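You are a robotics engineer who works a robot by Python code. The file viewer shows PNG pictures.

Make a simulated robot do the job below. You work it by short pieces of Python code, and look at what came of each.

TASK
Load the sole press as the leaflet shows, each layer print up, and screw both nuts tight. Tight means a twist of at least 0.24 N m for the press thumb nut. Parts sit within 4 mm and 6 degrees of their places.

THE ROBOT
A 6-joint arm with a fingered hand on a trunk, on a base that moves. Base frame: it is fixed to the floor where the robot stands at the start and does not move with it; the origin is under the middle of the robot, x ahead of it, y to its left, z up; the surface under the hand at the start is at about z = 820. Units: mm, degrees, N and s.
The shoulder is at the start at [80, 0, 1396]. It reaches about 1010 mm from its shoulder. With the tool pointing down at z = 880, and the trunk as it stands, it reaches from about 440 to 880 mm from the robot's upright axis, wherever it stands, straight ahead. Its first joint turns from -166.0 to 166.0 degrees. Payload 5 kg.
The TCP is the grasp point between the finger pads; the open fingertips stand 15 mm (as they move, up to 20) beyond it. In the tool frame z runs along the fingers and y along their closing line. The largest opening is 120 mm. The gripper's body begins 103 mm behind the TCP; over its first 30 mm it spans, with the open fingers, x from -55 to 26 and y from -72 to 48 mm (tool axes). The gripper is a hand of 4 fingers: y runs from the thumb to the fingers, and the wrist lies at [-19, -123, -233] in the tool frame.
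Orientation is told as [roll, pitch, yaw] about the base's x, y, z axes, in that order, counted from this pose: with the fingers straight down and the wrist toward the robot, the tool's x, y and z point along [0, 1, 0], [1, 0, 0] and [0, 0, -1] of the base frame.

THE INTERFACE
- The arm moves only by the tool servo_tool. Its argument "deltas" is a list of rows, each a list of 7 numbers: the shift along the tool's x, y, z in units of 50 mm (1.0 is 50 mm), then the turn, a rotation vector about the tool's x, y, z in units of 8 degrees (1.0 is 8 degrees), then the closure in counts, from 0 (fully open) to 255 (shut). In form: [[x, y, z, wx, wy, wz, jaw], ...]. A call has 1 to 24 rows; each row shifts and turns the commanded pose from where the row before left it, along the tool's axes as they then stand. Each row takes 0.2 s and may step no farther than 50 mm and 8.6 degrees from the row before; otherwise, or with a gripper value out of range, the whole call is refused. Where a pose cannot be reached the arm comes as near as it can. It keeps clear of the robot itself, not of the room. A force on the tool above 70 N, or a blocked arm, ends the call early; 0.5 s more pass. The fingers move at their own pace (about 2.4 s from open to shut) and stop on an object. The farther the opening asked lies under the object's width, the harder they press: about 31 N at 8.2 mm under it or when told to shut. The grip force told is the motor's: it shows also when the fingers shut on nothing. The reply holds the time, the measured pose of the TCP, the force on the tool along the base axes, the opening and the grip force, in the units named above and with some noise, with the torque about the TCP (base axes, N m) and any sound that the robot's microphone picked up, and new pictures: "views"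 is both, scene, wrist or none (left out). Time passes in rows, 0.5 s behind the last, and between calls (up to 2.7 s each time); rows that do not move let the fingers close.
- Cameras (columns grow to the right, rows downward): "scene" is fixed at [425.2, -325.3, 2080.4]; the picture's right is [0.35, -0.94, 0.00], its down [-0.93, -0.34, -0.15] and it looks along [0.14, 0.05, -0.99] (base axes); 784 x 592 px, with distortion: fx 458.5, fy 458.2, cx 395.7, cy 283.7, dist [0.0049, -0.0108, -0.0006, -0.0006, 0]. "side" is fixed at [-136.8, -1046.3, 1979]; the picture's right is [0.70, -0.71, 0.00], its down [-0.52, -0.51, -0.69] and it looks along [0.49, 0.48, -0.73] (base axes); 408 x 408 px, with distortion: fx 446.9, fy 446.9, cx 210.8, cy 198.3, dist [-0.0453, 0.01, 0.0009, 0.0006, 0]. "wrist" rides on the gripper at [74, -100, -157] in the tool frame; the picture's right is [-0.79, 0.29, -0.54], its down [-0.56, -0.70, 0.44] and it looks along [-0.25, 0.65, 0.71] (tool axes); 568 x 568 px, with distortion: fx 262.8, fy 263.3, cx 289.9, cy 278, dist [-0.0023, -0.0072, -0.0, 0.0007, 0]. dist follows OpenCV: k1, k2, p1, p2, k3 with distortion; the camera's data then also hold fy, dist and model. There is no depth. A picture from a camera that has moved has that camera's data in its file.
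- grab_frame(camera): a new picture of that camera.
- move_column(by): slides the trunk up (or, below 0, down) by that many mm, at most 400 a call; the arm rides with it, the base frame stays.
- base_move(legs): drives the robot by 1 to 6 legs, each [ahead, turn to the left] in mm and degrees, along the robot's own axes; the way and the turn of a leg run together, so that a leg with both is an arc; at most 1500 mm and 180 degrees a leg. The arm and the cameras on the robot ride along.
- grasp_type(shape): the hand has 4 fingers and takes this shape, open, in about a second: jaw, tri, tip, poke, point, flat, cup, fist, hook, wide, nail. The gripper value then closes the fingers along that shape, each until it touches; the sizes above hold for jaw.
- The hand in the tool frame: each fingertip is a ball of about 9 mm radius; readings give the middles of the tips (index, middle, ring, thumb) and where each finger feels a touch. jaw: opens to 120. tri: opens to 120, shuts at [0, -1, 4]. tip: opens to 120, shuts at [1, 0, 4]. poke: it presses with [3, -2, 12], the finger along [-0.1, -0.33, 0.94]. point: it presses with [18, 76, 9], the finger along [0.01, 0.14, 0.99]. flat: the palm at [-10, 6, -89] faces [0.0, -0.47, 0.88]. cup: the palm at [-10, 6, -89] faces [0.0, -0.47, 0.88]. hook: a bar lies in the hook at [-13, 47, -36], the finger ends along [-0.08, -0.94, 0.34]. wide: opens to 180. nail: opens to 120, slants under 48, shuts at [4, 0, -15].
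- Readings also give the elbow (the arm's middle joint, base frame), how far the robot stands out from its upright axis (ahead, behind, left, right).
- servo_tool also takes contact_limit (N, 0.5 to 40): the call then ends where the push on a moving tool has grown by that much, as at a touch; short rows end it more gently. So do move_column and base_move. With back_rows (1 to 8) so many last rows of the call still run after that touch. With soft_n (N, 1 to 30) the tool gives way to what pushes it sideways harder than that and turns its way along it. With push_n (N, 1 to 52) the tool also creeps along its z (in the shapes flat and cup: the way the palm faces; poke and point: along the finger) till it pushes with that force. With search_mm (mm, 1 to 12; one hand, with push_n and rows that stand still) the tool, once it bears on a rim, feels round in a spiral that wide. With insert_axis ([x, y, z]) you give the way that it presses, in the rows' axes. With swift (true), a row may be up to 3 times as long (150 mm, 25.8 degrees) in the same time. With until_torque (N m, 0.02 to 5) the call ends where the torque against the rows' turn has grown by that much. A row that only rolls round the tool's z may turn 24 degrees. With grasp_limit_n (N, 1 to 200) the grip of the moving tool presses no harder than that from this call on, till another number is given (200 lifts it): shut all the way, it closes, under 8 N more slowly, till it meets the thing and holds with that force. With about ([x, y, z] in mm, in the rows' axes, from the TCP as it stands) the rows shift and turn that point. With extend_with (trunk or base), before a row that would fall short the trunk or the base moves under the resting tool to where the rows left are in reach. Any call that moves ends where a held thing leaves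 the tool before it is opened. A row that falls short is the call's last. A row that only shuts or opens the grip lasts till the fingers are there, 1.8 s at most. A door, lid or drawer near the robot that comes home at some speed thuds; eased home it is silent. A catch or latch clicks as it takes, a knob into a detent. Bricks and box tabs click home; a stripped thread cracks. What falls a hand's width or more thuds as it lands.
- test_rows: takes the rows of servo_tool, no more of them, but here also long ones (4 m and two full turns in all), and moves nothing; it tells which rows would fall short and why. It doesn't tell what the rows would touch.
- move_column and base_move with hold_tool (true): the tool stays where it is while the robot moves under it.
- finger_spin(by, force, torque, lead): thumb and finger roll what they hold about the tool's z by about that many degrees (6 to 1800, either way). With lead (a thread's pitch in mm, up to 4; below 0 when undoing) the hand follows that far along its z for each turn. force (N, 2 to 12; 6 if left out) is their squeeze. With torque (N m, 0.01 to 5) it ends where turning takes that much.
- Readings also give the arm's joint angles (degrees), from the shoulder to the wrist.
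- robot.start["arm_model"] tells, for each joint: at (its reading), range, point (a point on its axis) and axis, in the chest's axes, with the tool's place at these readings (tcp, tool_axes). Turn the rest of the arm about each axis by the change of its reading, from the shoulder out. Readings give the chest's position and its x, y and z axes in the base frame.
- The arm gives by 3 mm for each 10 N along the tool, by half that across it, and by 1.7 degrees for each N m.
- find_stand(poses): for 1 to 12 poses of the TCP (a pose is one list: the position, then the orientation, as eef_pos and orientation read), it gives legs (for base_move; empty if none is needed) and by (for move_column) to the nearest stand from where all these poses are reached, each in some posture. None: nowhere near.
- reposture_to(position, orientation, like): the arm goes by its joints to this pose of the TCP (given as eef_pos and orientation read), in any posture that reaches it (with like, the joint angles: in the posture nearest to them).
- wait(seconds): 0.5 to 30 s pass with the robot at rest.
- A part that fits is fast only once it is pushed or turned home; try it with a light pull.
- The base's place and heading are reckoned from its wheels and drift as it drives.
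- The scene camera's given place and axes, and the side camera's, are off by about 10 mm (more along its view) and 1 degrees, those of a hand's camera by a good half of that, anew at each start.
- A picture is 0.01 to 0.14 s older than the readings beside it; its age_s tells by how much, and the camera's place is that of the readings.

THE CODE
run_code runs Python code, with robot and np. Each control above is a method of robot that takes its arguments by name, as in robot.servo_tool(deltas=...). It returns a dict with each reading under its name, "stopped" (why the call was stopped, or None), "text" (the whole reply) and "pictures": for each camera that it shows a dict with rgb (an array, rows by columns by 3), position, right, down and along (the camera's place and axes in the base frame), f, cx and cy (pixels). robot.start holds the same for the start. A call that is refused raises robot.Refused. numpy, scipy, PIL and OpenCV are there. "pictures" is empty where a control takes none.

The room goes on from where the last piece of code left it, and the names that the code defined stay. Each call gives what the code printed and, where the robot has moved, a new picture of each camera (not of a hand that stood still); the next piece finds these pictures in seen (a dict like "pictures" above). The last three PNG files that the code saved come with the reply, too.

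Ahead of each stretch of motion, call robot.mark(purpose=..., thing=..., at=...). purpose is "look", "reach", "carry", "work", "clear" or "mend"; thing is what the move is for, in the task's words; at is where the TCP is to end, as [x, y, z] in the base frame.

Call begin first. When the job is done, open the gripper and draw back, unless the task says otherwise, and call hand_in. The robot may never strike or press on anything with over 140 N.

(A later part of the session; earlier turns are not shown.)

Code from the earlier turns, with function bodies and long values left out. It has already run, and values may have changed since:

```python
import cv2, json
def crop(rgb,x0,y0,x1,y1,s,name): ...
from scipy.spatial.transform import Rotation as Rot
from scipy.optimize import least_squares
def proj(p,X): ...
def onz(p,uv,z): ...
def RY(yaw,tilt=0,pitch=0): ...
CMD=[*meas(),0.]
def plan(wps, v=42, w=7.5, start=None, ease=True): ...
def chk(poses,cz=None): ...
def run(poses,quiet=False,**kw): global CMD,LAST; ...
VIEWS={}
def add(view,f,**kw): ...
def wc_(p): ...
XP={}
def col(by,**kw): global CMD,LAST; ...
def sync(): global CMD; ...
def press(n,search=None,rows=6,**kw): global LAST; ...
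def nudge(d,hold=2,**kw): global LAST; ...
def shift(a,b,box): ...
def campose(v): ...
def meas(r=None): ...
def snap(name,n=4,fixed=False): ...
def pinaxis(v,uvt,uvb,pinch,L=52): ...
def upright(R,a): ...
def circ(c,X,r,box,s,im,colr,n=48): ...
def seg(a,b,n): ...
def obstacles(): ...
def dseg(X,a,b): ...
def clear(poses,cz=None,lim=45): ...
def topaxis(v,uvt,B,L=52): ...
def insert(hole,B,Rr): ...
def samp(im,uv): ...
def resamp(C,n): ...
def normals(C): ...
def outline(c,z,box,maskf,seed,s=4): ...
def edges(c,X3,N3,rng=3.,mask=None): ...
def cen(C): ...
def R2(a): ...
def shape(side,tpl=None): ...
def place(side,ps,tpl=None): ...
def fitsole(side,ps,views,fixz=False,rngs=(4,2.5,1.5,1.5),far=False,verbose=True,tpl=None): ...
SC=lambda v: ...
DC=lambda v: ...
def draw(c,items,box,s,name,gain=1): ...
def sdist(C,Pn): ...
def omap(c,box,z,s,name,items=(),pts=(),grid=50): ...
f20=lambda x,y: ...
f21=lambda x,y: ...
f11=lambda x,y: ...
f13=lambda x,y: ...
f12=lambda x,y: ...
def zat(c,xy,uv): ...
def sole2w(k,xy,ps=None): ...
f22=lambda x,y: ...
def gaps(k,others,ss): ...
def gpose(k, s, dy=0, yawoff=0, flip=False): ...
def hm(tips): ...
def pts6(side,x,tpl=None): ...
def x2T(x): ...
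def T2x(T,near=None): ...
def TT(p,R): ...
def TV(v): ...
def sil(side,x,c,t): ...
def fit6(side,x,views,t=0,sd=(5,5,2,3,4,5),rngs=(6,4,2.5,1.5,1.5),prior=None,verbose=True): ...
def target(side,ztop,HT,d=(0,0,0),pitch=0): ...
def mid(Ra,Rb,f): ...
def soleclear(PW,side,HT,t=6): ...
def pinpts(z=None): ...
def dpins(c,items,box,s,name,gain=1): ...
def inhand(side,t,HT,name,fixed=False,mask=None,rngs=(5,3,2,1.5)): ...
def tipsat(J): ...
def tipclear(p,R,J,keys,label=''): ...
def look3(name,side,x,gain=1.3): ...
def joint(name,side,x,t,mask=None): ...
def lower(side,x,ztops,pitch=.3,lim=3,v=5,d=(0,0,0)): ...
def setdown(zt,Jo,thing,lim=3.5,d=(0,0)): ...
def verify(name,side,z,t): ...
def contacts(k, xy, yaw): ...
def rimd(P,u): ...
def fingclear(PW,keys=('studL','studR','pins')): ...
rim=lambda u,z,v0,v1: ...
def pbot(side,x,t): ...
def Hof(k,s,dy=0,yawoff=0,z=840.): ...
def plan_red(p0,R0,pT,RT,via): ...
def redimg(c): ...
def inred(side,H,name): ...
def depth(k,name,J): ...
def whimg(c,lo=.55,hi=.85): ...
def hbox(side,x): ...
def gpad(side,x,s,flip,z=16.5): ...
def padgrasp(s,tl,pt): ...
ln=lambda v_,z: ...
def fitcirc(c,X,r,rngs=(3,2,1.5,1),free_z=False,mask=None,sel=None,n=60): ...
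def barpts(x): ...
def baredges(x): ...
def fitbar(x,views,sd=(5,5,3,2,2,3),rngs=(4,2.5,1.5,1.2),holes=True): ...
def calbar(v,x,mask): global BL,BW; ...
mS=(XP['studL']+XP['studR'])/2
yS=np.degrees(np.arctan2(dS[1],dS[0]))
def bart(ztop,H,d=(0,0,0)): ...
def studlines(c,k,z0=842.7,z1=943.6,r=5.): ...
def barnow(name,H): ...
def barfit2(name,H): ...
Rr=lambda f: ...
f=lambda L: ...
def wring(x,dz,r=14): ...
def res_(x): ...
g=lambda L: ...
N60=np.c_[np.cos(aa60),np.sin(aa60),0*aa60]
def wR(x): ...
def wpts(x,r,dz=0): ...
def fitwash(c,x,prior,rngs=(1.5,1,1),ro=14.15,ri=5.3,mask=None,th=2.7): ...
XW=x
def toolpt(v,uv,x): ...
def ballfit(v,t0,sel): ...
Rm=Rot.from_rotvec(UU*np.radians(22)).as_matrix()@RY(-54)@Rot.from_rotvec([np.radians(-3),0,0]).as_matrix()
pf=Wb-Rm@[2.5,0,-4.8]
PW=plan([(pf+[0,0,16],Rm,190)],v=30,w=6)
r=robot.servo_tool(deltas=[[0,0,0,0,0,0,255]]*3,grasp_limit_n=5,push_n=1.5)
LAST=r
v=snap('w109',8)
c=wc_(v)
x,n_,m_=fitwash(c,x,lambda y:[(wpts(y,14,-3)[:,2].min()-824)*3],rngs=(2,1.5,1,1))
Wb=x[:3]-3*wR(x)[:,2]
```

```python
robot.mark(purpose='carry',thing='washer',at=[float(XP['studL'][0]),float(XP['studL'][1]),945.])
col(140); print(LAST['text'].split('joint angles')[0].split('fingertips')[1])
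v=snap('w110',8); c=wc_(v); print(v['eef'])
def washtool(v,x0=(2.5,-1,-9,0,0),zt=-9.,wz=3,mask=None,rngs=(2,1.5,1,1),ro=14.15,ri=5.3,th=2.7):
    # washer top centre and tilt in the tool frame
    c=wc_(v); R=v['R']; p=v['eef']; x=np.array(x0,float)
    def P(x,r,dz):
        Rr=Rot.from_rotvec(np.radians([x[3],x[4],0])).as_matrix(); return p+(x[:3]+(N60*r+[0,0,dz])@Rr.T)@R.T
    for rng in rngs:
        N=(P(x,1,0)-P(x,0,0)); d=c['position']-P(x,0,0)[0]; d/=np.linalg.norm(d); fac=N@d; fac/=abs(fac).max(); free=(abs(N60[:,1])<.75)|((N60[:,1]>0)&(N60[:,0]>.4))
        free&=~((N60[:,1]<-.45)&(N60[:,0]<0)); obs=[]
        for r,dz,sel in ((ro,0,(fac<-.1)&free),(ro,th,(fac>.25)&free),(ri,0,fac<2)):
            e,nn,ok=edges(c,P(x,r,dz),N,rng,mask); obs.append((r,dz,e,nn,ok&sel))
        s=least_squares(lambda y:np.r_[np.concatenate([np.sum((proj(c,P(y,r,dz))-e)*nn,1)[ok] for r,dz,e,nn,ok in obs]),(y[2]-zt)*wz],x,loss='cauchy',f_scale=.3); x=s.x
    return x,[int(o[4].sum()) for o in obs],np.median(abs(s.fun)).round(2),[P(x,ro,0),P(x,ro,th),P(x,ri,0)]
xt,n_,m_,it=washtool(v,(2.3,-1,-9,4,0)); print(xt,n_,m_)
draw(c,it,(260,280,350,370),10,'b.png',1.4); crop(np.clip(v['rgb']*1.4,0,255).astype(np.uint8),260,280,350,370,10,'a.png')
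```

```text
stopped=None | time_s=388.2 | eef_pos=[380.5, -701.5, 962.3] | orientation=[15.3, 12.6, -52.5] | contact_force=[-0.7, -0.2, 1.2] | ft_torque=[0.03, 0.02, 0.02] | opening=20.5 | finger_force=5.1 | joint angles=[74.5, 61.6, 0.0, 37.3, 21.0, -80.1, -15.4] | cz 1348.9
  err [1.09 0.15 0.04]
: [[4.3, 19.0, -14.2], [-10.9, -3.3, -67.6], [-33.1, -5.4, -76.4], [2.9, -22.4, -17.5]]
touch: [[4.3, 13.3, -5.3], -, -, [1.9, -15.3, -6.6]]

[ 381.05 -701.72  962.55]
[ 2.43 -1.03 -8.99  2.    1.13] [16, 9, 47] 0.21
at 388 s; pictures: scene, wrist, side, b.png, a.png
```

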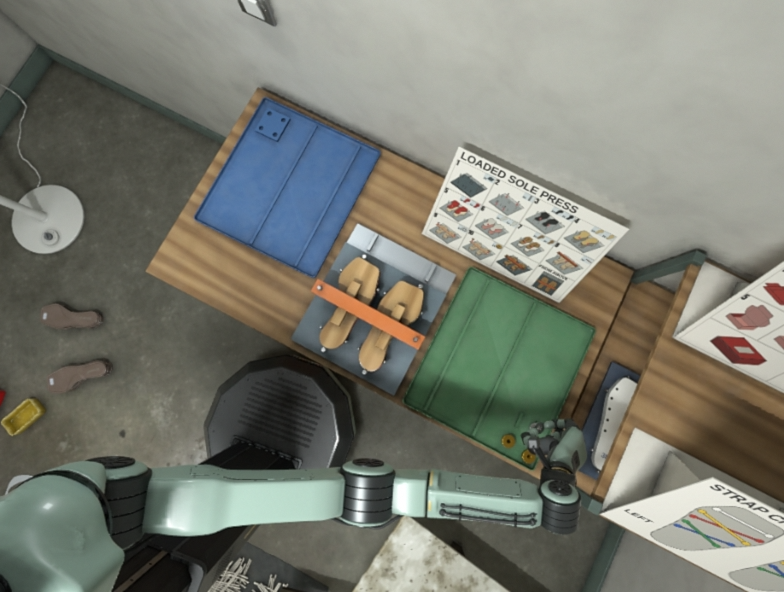

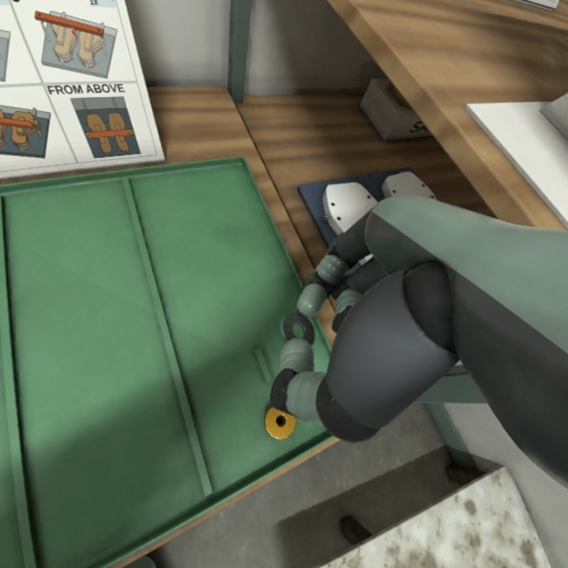

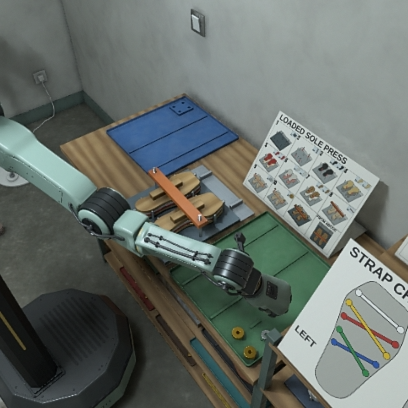

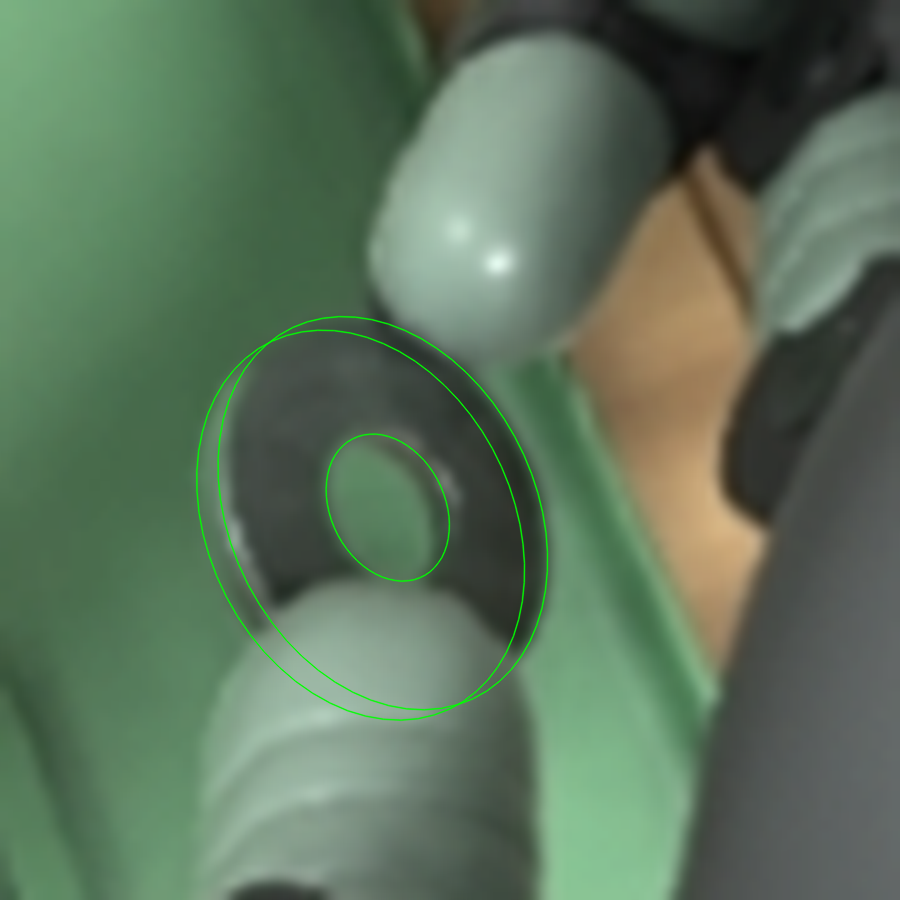

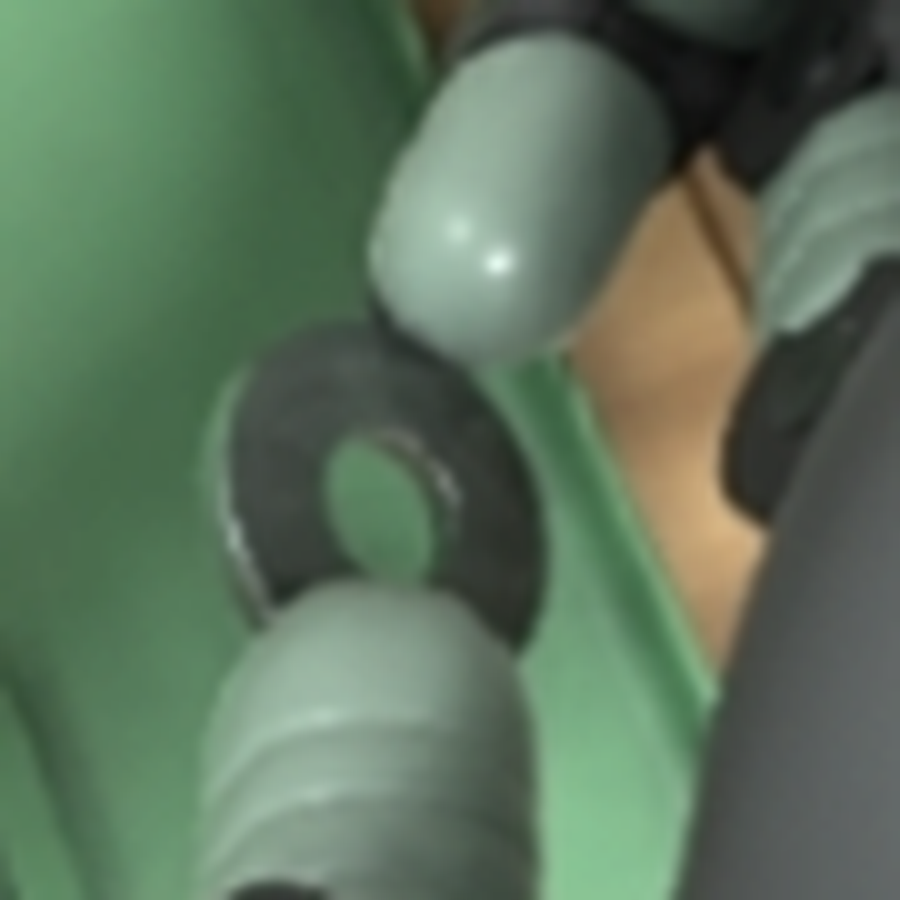

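```python
WTOP=np.array([2.0,-0.4,-8.])
Rs=RY(-12)@Rot.from_rotvec(np.radians([-2.5,-1,0])).as_matrix()
ps=XP['studL']+[0,0,3+7]-Rs@WTOP
sync(); p0,R0=CMD[0],CMD[1]
PW=plan([([400,-640,968],mid(R0,Rs,.2),255),([480,-370,975],mid(R0,Rs,.75),255),(ps+[-4,-35,14],Rs,255),(ps,Rs,255)],v=40,w=6)
chk(PW); clear(PW); print(ps)
robot.mark(purpose='carry',thing='washer',at=[float(ps[0]),float(ps[1]),921.])
run(PW); print(LAST['text'].split('joint angles')[0].split('fingertips')[1])
v=snap('w111',10,True); c=wc_(v); print(v['eef'])
xt,n_,m_,it=washtool(v,(2.0,-.4,-8,2,1),zt=-8); print(xt,n_,m_)
crop(np.clip(v['rgb']*1.3,0,255).astype(np.uint8),250,290,340,380,10,'a.png')
a_=np.c_[N60[:,:2],np.zeros(60)]
draw(c,it+[XP['studL']+5*a_,XP['studL']+5*a_-[0,0,18.5]],(250,290,340,380),10,'b.png',1.3)
```

```text
17 rows; q min [  17.    4.    0.   48.    2. -105.  -18.] max [ 74.  57.   0. 135.  23. -84.  -4.]
clearance {('palm', 'rack'): (31, 0)}
[ 521.49 -103.22  945.64]
stopped=None | time_s=392.0 | eef_pos=[522.1, -103.7, 946.7] | orientation=[-1.1, -2.4, -12.2] | contact_force=[0.4, -0.7, 0.9] | ft_torque=[0.02, -0.03, 0.01] | opening=18.9 | finger_force=5.0 | joint angles=[16.1, 4.3, 0.0, 134.5, 1.7, -99.4, -3.6] | cz 1348.9
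  err [0.43 0.31 1.3 ] [-0.15  0.19 -0.11]
: [[4.4, 18.0, -15.3], [-10.9, -3.3, -67.6], [-33.1, -5.4, -76.4], [4.3, -21.8, -15.5]]
touch: [[3.1, 11.4, -7.0], -, -, [2.5, -16.2, -6.1]]

[ 521.92 -102.91  946.94]
[ 2.48 -2.07 -7.98 -0.2  -0.88] [18, 9, 57] 0.18
at 392 s; pictures: scene, wrist, side, a.png, b.png
```

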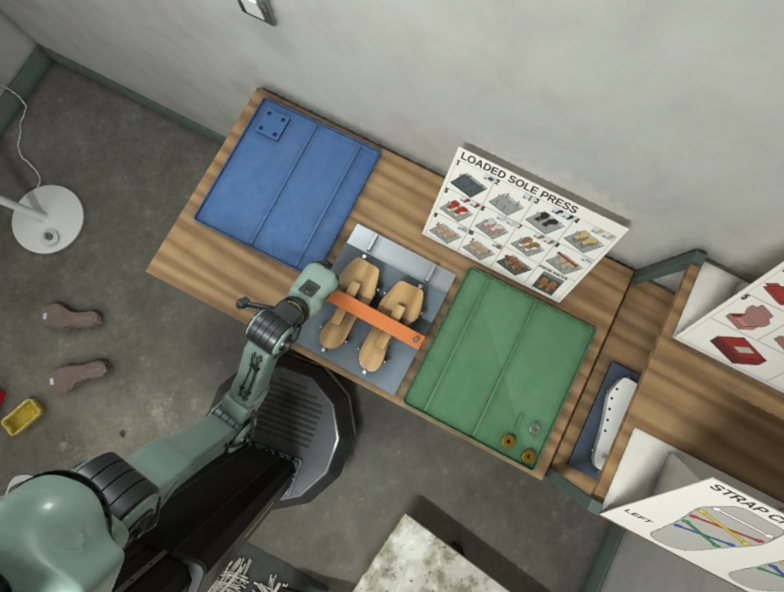

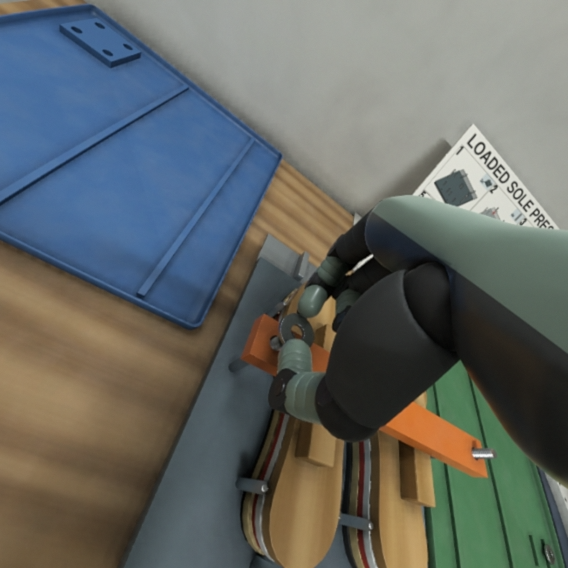

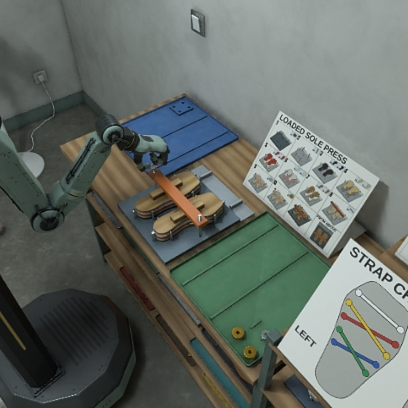

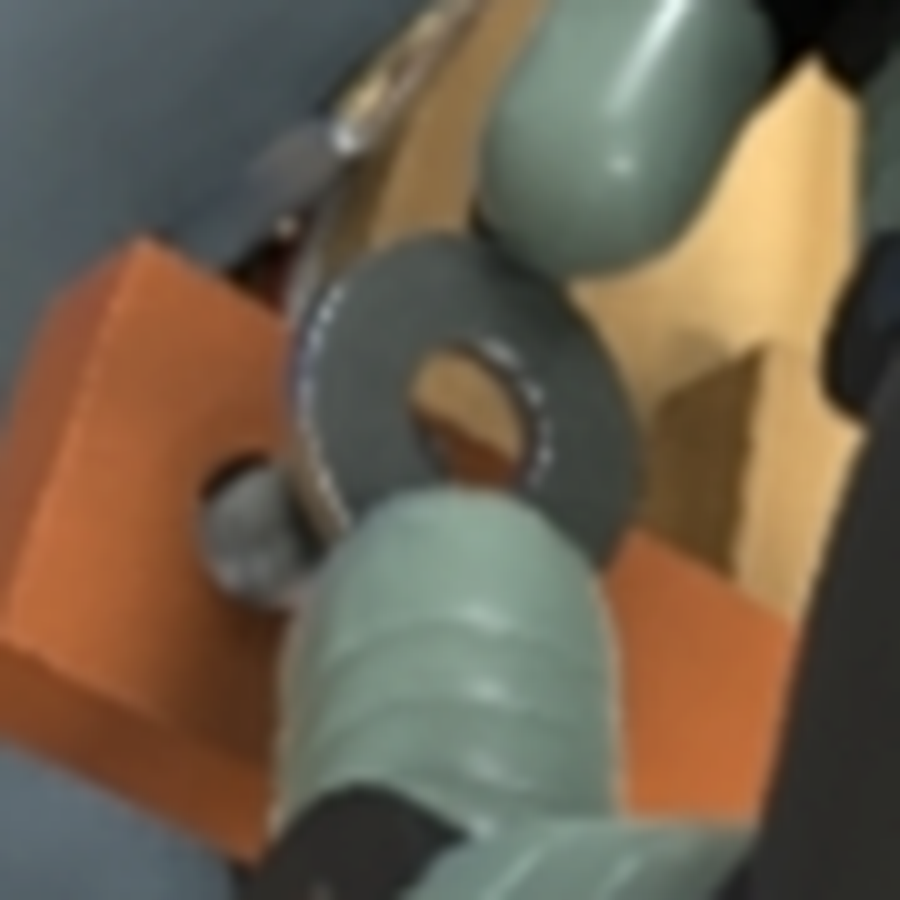

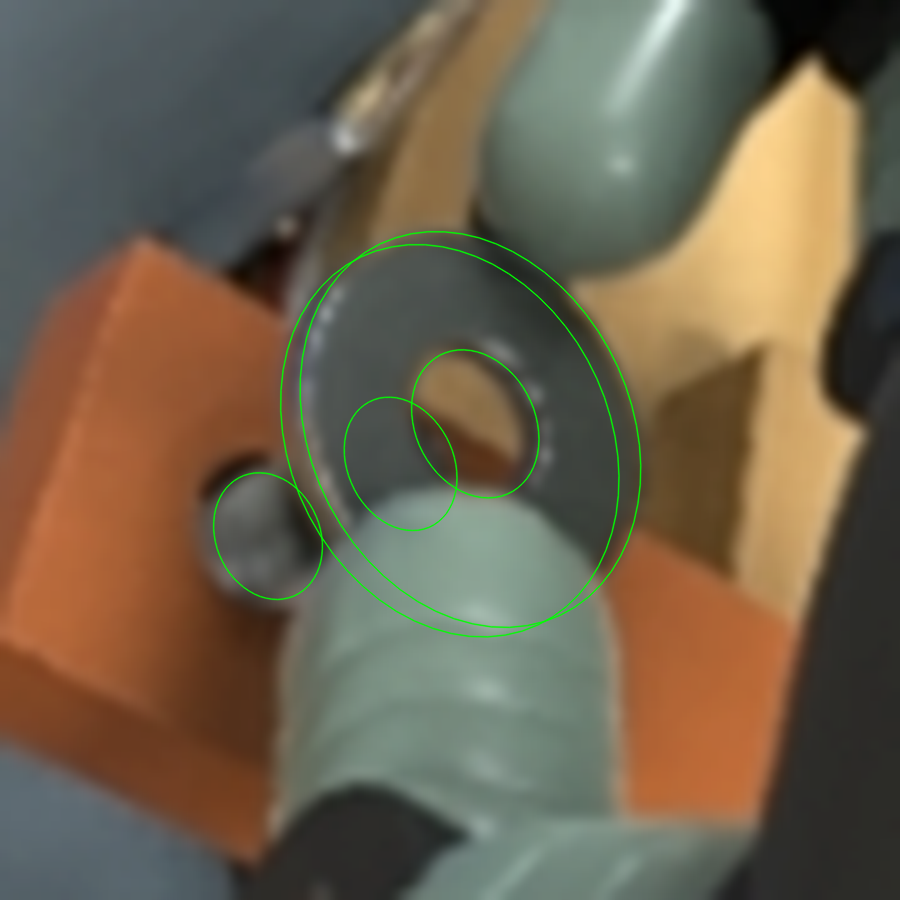

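```python
v=VIEWS['w111']; crop(np.clip(v['rgb']*1.8,0,255).astype(np.uint8),262,328,292,358,32,'a.png')
Wt=v['eef']+v['R']@xt[:3]; print(Wt,Wt-XP['studL'])
```

```text
[520.14 -99.83 954.78] [-1.07  1.15 11.2 ]
at 392 s; pictures: a.png
```

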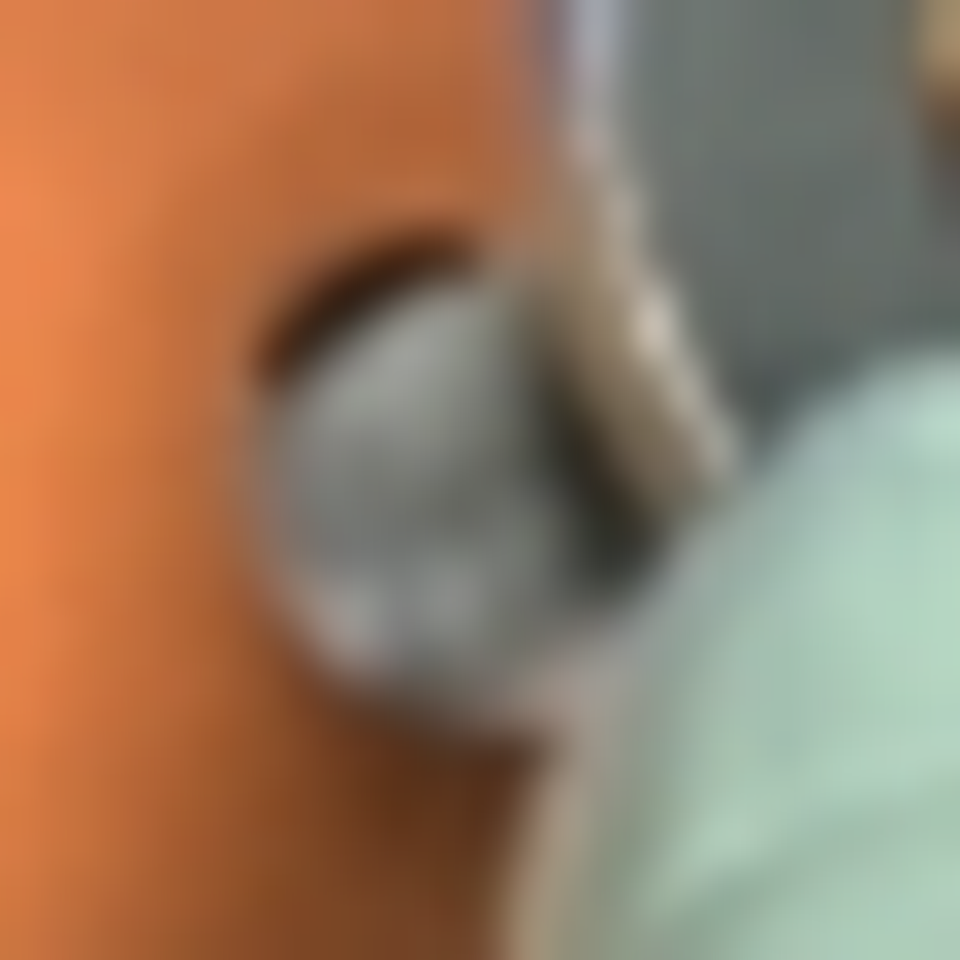

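```python
v=VIEWS['w111']; c=wc_(v)
HMn=np.zeros((568,568),np.uint8)
cv2.fillPoly(HMn,[np.array([(568,225),(410,190),(375,200),(335,240),(300,282),(293,308),(276,318),(274,342),(274,368),(265,392),(270,412),(318,430),(350,447),(400,420),(455,365),(500,440),(568,490)])],1)
mid_=(XP['studL']+XP['studR'])/2; yb=np.degrees(np.arctan2(*(XP['studL']-XP['studR'])[1::-1]))
print(T2x(np.eye(4)),yb)
xb=fitbar(np.r_[mid_[:2],925,0,0,yb],[(c,HMn)],sd=(3,3,3,.3,.3,1),rngs=(3,2,1.2),holes=False)
T=x2T(xb); print('holes - studs',T[:3,:3]@[135,0,0]+T[:3,3]-XP['studL'],T[:3,:3]@[-135,0,0]+T[:3,3]-XP['studR'])
xs=fitbar(xb,[(SC(VIEWS['w100S']),None)],sd=(5,5,.01,.01,.01,3),rngs=(3,2,2)); print('scene off',xs[:2]-mS[:2],round(xs[5]-yS,2))
g=lambda L:np.array(L,float)/32-.5+[262,328]
d=XP['studL'][:2]-c['position'][:2]; d/=np.linalg.norm(d); n=np.array([-d[1],d[0]])
for nm,uv in (('upper side',g([(300,375),(380,305),(450,270)])),('lower side',g([(550,725),(500,735)]))):
    P=onz(c,uv,926); print(nm,(P[:,:2]-XP['studL'][:2])@n)
P=onz(c,g([(255,430),(255,540),(300,640),(370,700),(460,740)]),925); print(np.round(P-XP['studL'],1))
s=least_squares(lambda y:np.linalg.norm(P[:,:2]-y,axis=1)-5.5,XP['studL'][:2]); print(s.x-XP['studL'][:2],s.fun,'d',d,'n',n)
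draw(c,barpts(xb)+[l[0] for k in ('studL','studR') for l in studlines(c,k)],(220,300,510,490),4,'b.png',1.2)
draw(c,barpts(xb)+[l[0] for k in ('studL','studR') for l in studlines(c,k,925)],(262,328,292,358),32,'a.png',1.8)
```

```text
[0. 0. 0. 0. 0. 0.] 81.25350638955794
[ 500.49 -233.52  924.62   -0.03   -0.05   80.95] n [32, 6, 22, 6] med 0.07
holes - studs [  0.52   0.77 -18.84] [ -0.9    0.94 -19.12]
[ 501.23 -234.27  924.62   -0.03   -0.05   81.06] n [58, 6, 58, 6] med 0.17
scene off [0.55 0.11] -0.19
upper side [4.54 5.15 5.12]
lower side [-5.56 -5.18]
[[ -0.3   6.2 -18.6]
 [ -3.    5.8 -18.6]
 [ -5.    4.2 -18.6]
 [ -5.8   2.1 -18.6]
 [ -6.   -0.5 -18.6]]
[-0.59  0.77] [-0.03  0.04  0.05 -0.12  0.06] d [ 0.66 -0.75] n [0.75 0.66]
at 392 s; pictures: b.png, a.png
```

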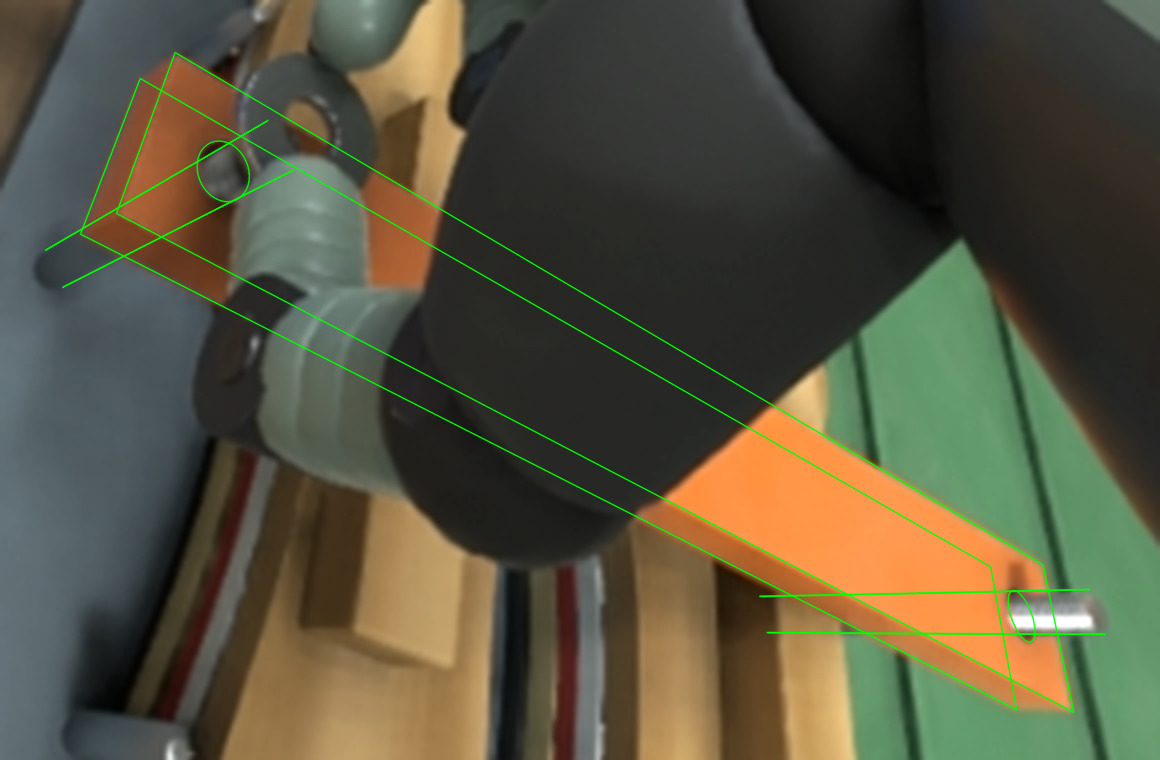

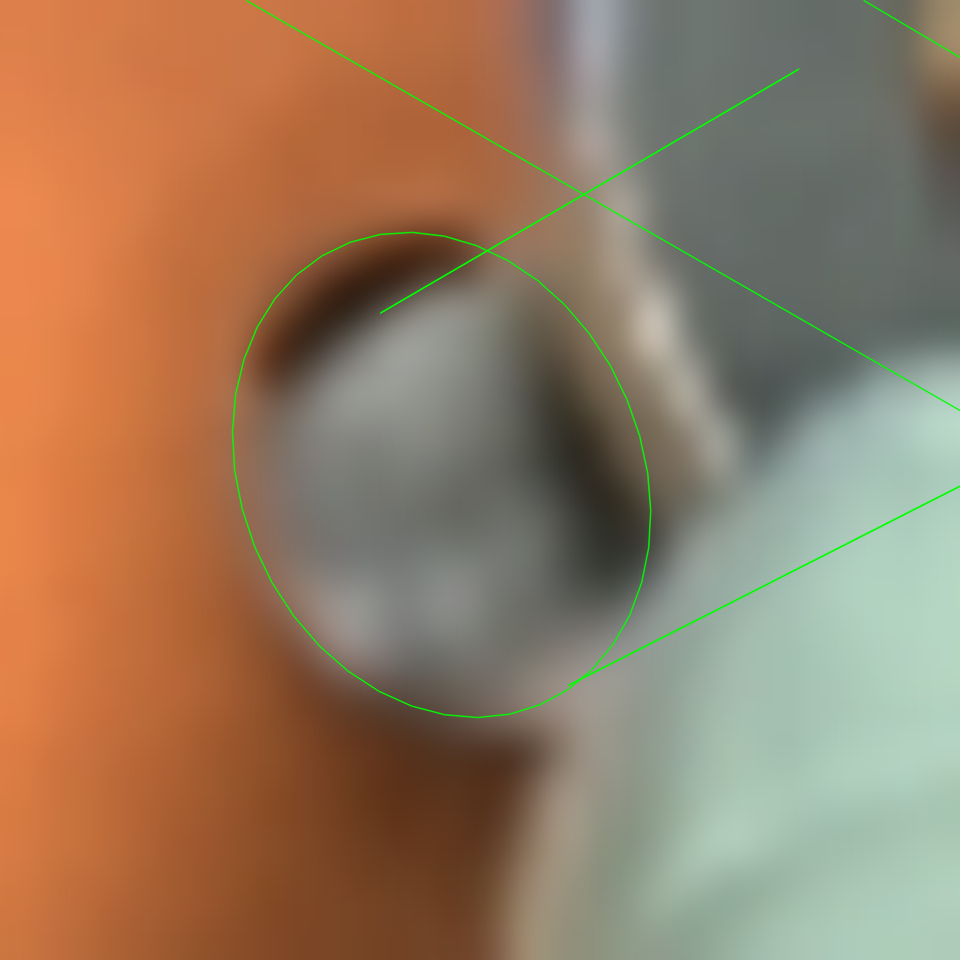

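```python
col(-7); print(LAST['text'].split('joint angles')[0].split('fingertips')[1])
v=snap('w112',10); c=wc_(v); print(v['eef'])
xt,n_,m_,it=washtool(v,xt,zt=-8); print(xt,n_,m_)
xb2=fitbar(xb,[(c,HMn)],sd=(3,3,3,.3,.3,1),rngs=(3,2,1.2),holes=False)
off=np.r_[xb2[:2]-xs[:2],xb2[2]-924.6]; Wt=v['eef']+v['R']@xt[:3]; print('washer - stud',Wt-XP['studL']-off)
crop(np.clip(v['rgb']*1.5,0,255).astype(np.uint8),270,305,320,355,18,'a.png')
draw(c,it+[XP['studL']+off+5*a_],(270,305,320,355),18,'b.png',1.5)
```

```text
stopped=None | time_s=392.7 | eef_pos=[521.4, -103.5, 940.2] | orientation=[-1.0, -2.4, -12.1] | contact_force=[-0.2, -0.6, -0.9] | ft_torque=[0.02, 0.01, -0.01] | opening=18.9 | finger_force=4.8 | joint angles=[16.3, 4.4, 0.0, 134.5, 1.8, -99.5, -3.6] | cz 1340.1
  err [0.47 0.97 0.88]
: [[4.4, 18.0, -15.3], [-10.9, -3.3, -67.6], [-33.1, -5.4, -76.4], [4.3, -21.8, -15.5]]
touch: [[2.7, 11.7, -6.6], -, -, [3.0, -15.8, -5.9]]

[ 521.96 -102.26  939.52]
[ 2.55 -2.06 -7.97 -0.46  0.02] [17, 10, 60] 0.19
[ 500.36 -232.9   924.81   -0.06   -0.04   80.99] n [33, 6, 22, 6] med 0.07
washer - stud [-0.16  0.49  3.56]
at 393 s; pictures: scene, wrist, side, a.png, b.png
```

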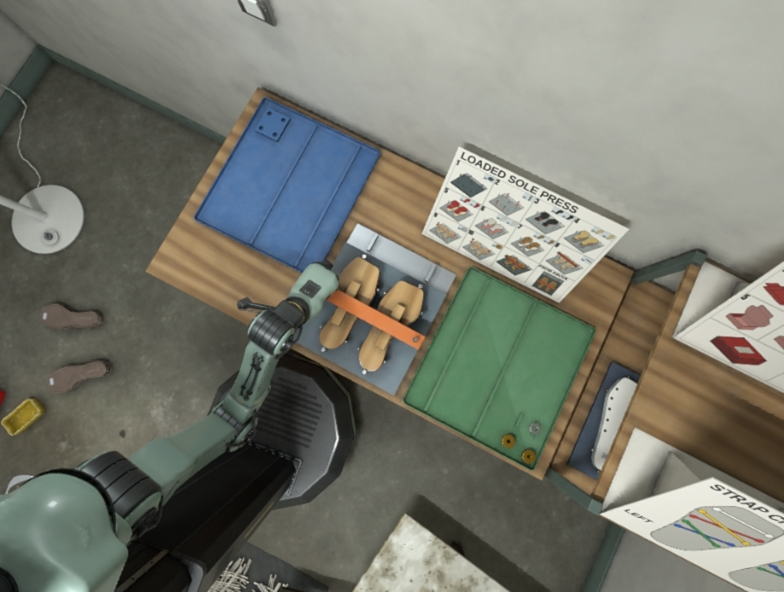

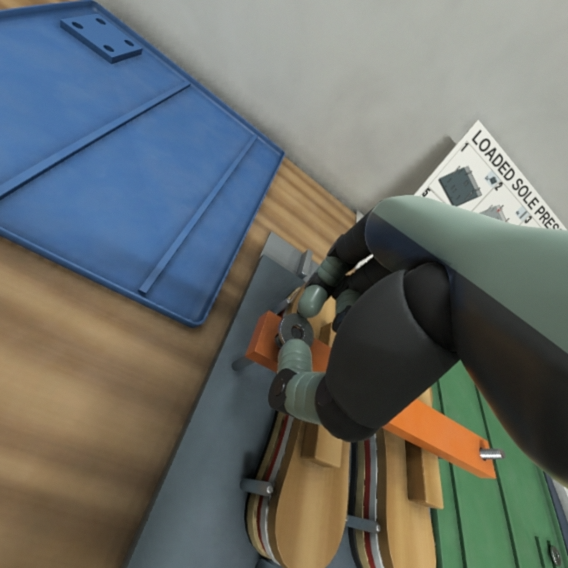

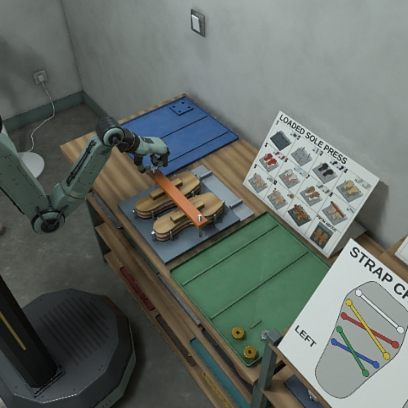

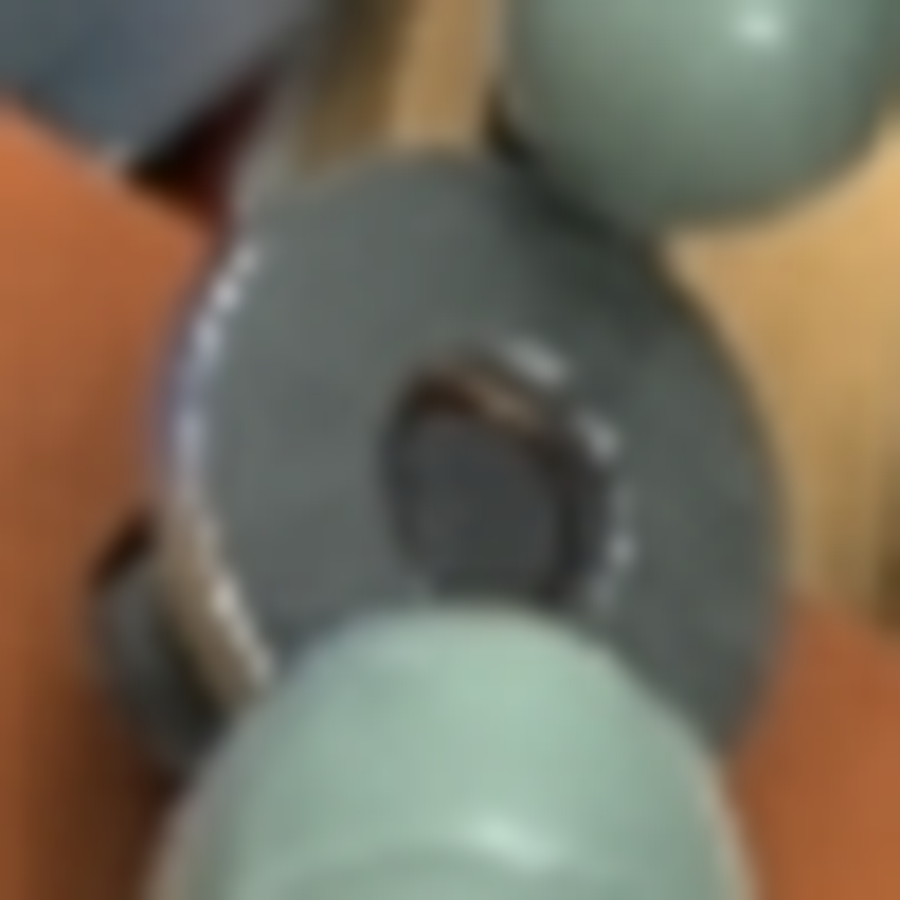

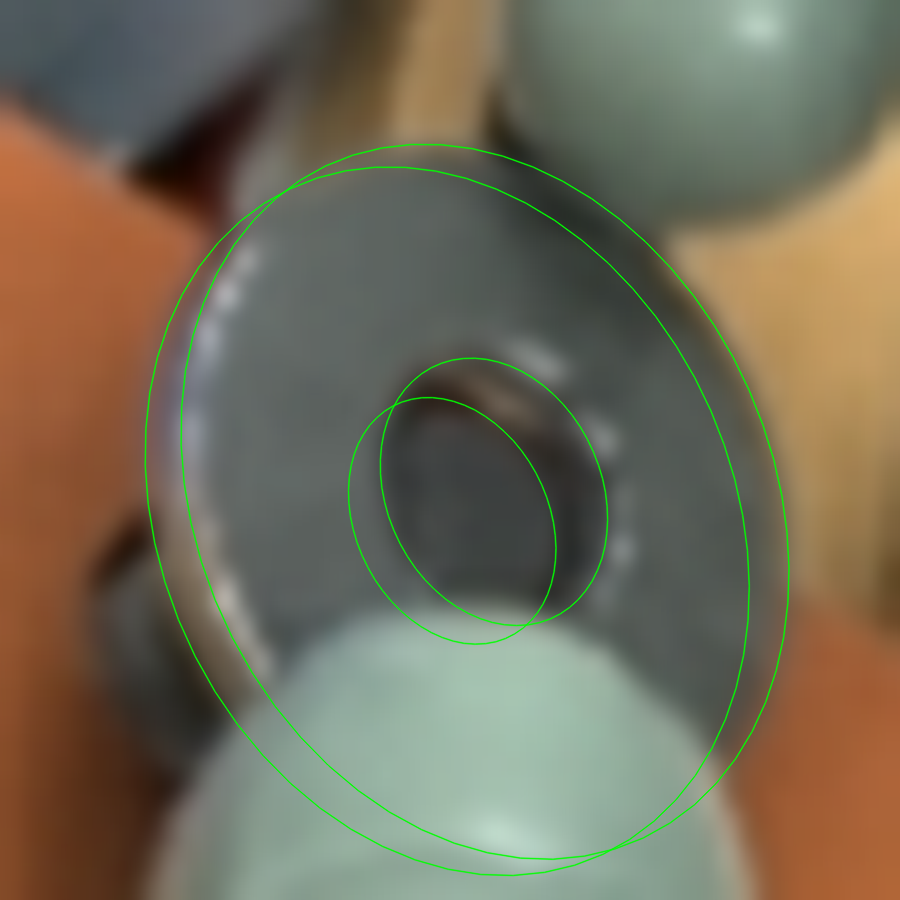

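```python
col(-19,contact_limit=2.5); print(LAST['text'].split('joint angles')[0].split('fingertips')[1])
v=snap('w113',10); c=wc_(v); print(v['eef'])
xt2,n_,m_,it=washtool(v,xt,zt=-8); print(xt2,n_,m_)
xb2=fitbar(xb,[(c,HMn)],sd=(3,3,3,.3,.3,1),rngs=(3,2,1.2),holes=False)
off=np.r_[xb2[:2]-xs[:2],xb2[2]-924.6]; Wt=v['eef']+v['R']@xt2[:3]; print('washer - stud',Wt-XP['studL']-off)
crop(np.clip(v['rgb']*1.5,0,255).astype(np.uint8),260,295,330,365,13,'a.png')
```

```text
stopped=the force on the tool changed by as much as was asked; the commanded pose is now the measured one | time_s=394.0 | eef_pos=[522.0, -104.7, 934.7] | orientation=[-1.1, -2.3, -11.9] | contact_force=[0.5, 0.2, -0.8] | ft_torque=[-0.04, 0.0, 0.01] | opening=19.5 | finger_force=4.9 | joint angles=[16.3, 4.4, 0.0, 134.5, 1.9, -99.6, -3.7] | cz 1335.0
  err [ 0.32  0.64 15.99]
: [[4.9, 18.3, -13.5], [-10.9, -3.3, -67.6], [-33.1, -5.4, -76.4], [3.4, -22.2, -16.4]]
touch: [[4.3, 13.1, -6.7], -, -, [2.7, -14.8, -8.0]]

[ 521.81 -102.58  935.63]
[  3.36  -0.85  -8.    -1.19 -37.39] [18, 8, 59] 0.23
[ 500.44 -232.9   925.29   -0.08   -0.08   80.98] n [32, 6, 24, 6] med 0.07
washer - stud [ 0.98  0.7  -0.75]
at 394 s; pictures: scene, wrist, side, a.png
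```

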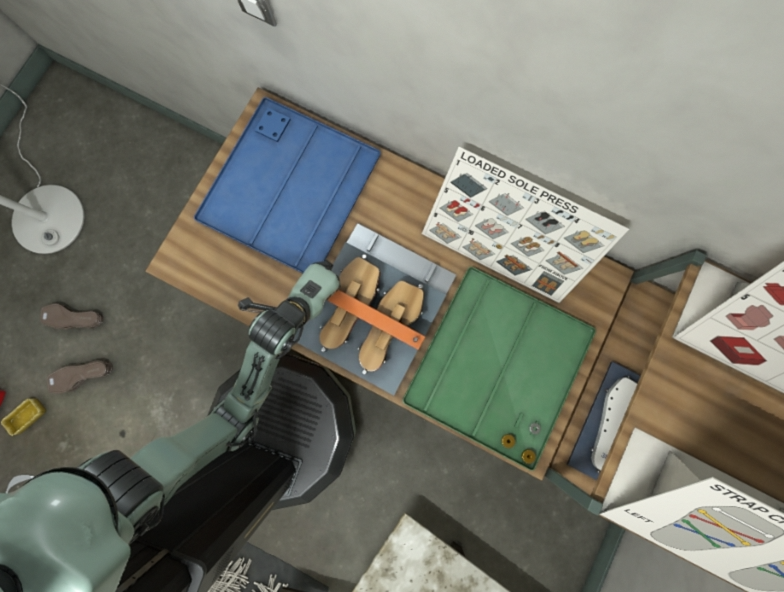

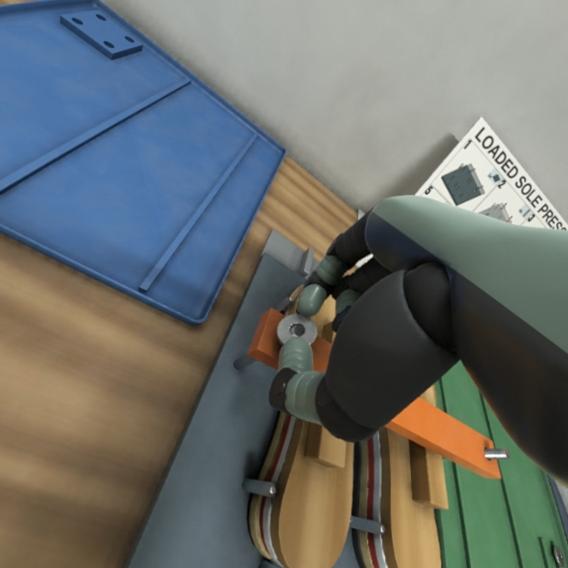

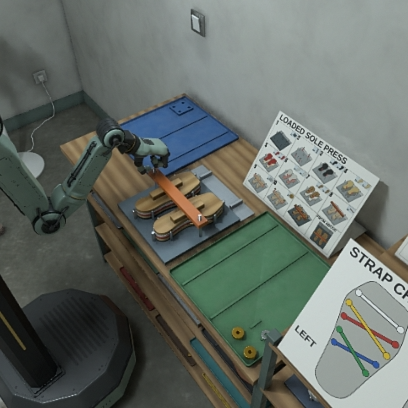

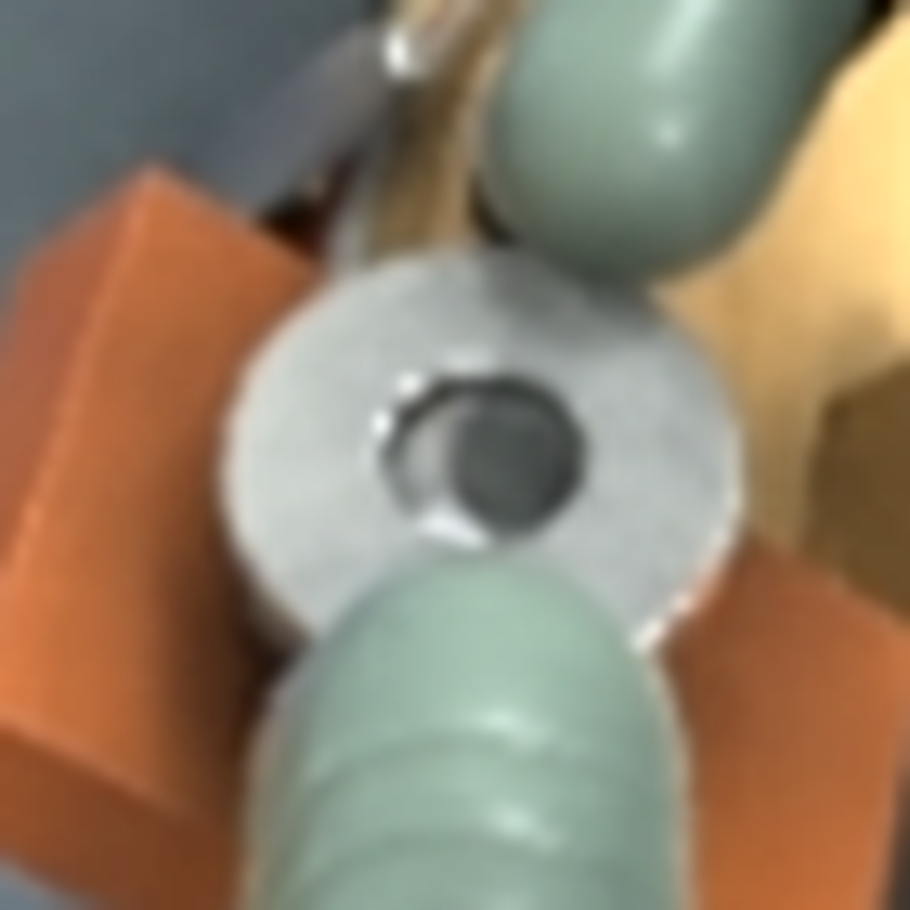

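```python
v=VIEWS['w113']; c=wc_(v)
def WP(v,x,r,dz):
    Rr=Rot.from_rotvec(np.radians([x[3],x[4],0])).as_matrix(); return v['eef']+(x[:3]+(N60*r+[0,0,dz])@Rr.T)@v['R'].T
S=XP['studL']+off
box=(283,316,313,346)
draw(c,[WP(v,xt2,5.3,0),WP(v,xt2,5.3,3),S+4*a_,S+5*a_-[0,0,1]],box,30,'b.png',1.5)
crop(np.clip(v['rgb']*1.5,0,255).astype(np.uint8),*box,30,'a.png')
g=lambda L:np.array(L,float)/13-.5+[260,295]
pts=g([(447,450),(455,415),(480,402),(460,500),(485,528),(515,538)])
for dz in (-1,0,1):
    P=onz(c,pts,S[2]+dz); s=least_squares(lambda y:np.linalg.norm(P[:,:2]-y[:2],axis=1)-y[2],np.r_[S[:2],4]); s2=least_squares(lambda y:np.linalg.norm(P[:,:2]-y[:2],axis=1)-4,S[:2])
    print(dz,'stud top in tool',v['R'].T@(np.r_[s.x[:2],S[2]+dz]-v['eef']),s.x[2],v['R'].T@(np.r_[s2.x[:2],S[2]+dz]-v['eef']))
print('model',v['R'].T@(S-v['eef']))
r=robot.wait(seconds=.5); print(r['mean force'],r['fingertips'],r.get('touch'))
```

```text
-1 stud top in tool [ 1.76 -0.48 -7.7 ] 3.873523010038581 [ 1.62 -0.38 -7.69]
0 stud top in tool [ 2.27 -1.16 -8.74] 3.8461541826949492 [ 2.1  -1.04 -8.73]
1 stud top in tool [ 2.77 -1.83 -9.78] 3.8187853302549697 [ 2.57 -1.69 -9.77]
model [ 2.46 -1.63 -8.76]
[0.04, -0.16, 0.11] [[4.9, 18.3, -13.5], [-10.9, -3.3, -67.6], [-33.1, -5.4, -76.4], [3.4, -22.2, -16.4]] [[4.4, 12.9, -7.5], None, None, [2.3, -14.9, -7.0]]
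at 394 s; pictures: scene, wrist, side, b.png, a.png
```

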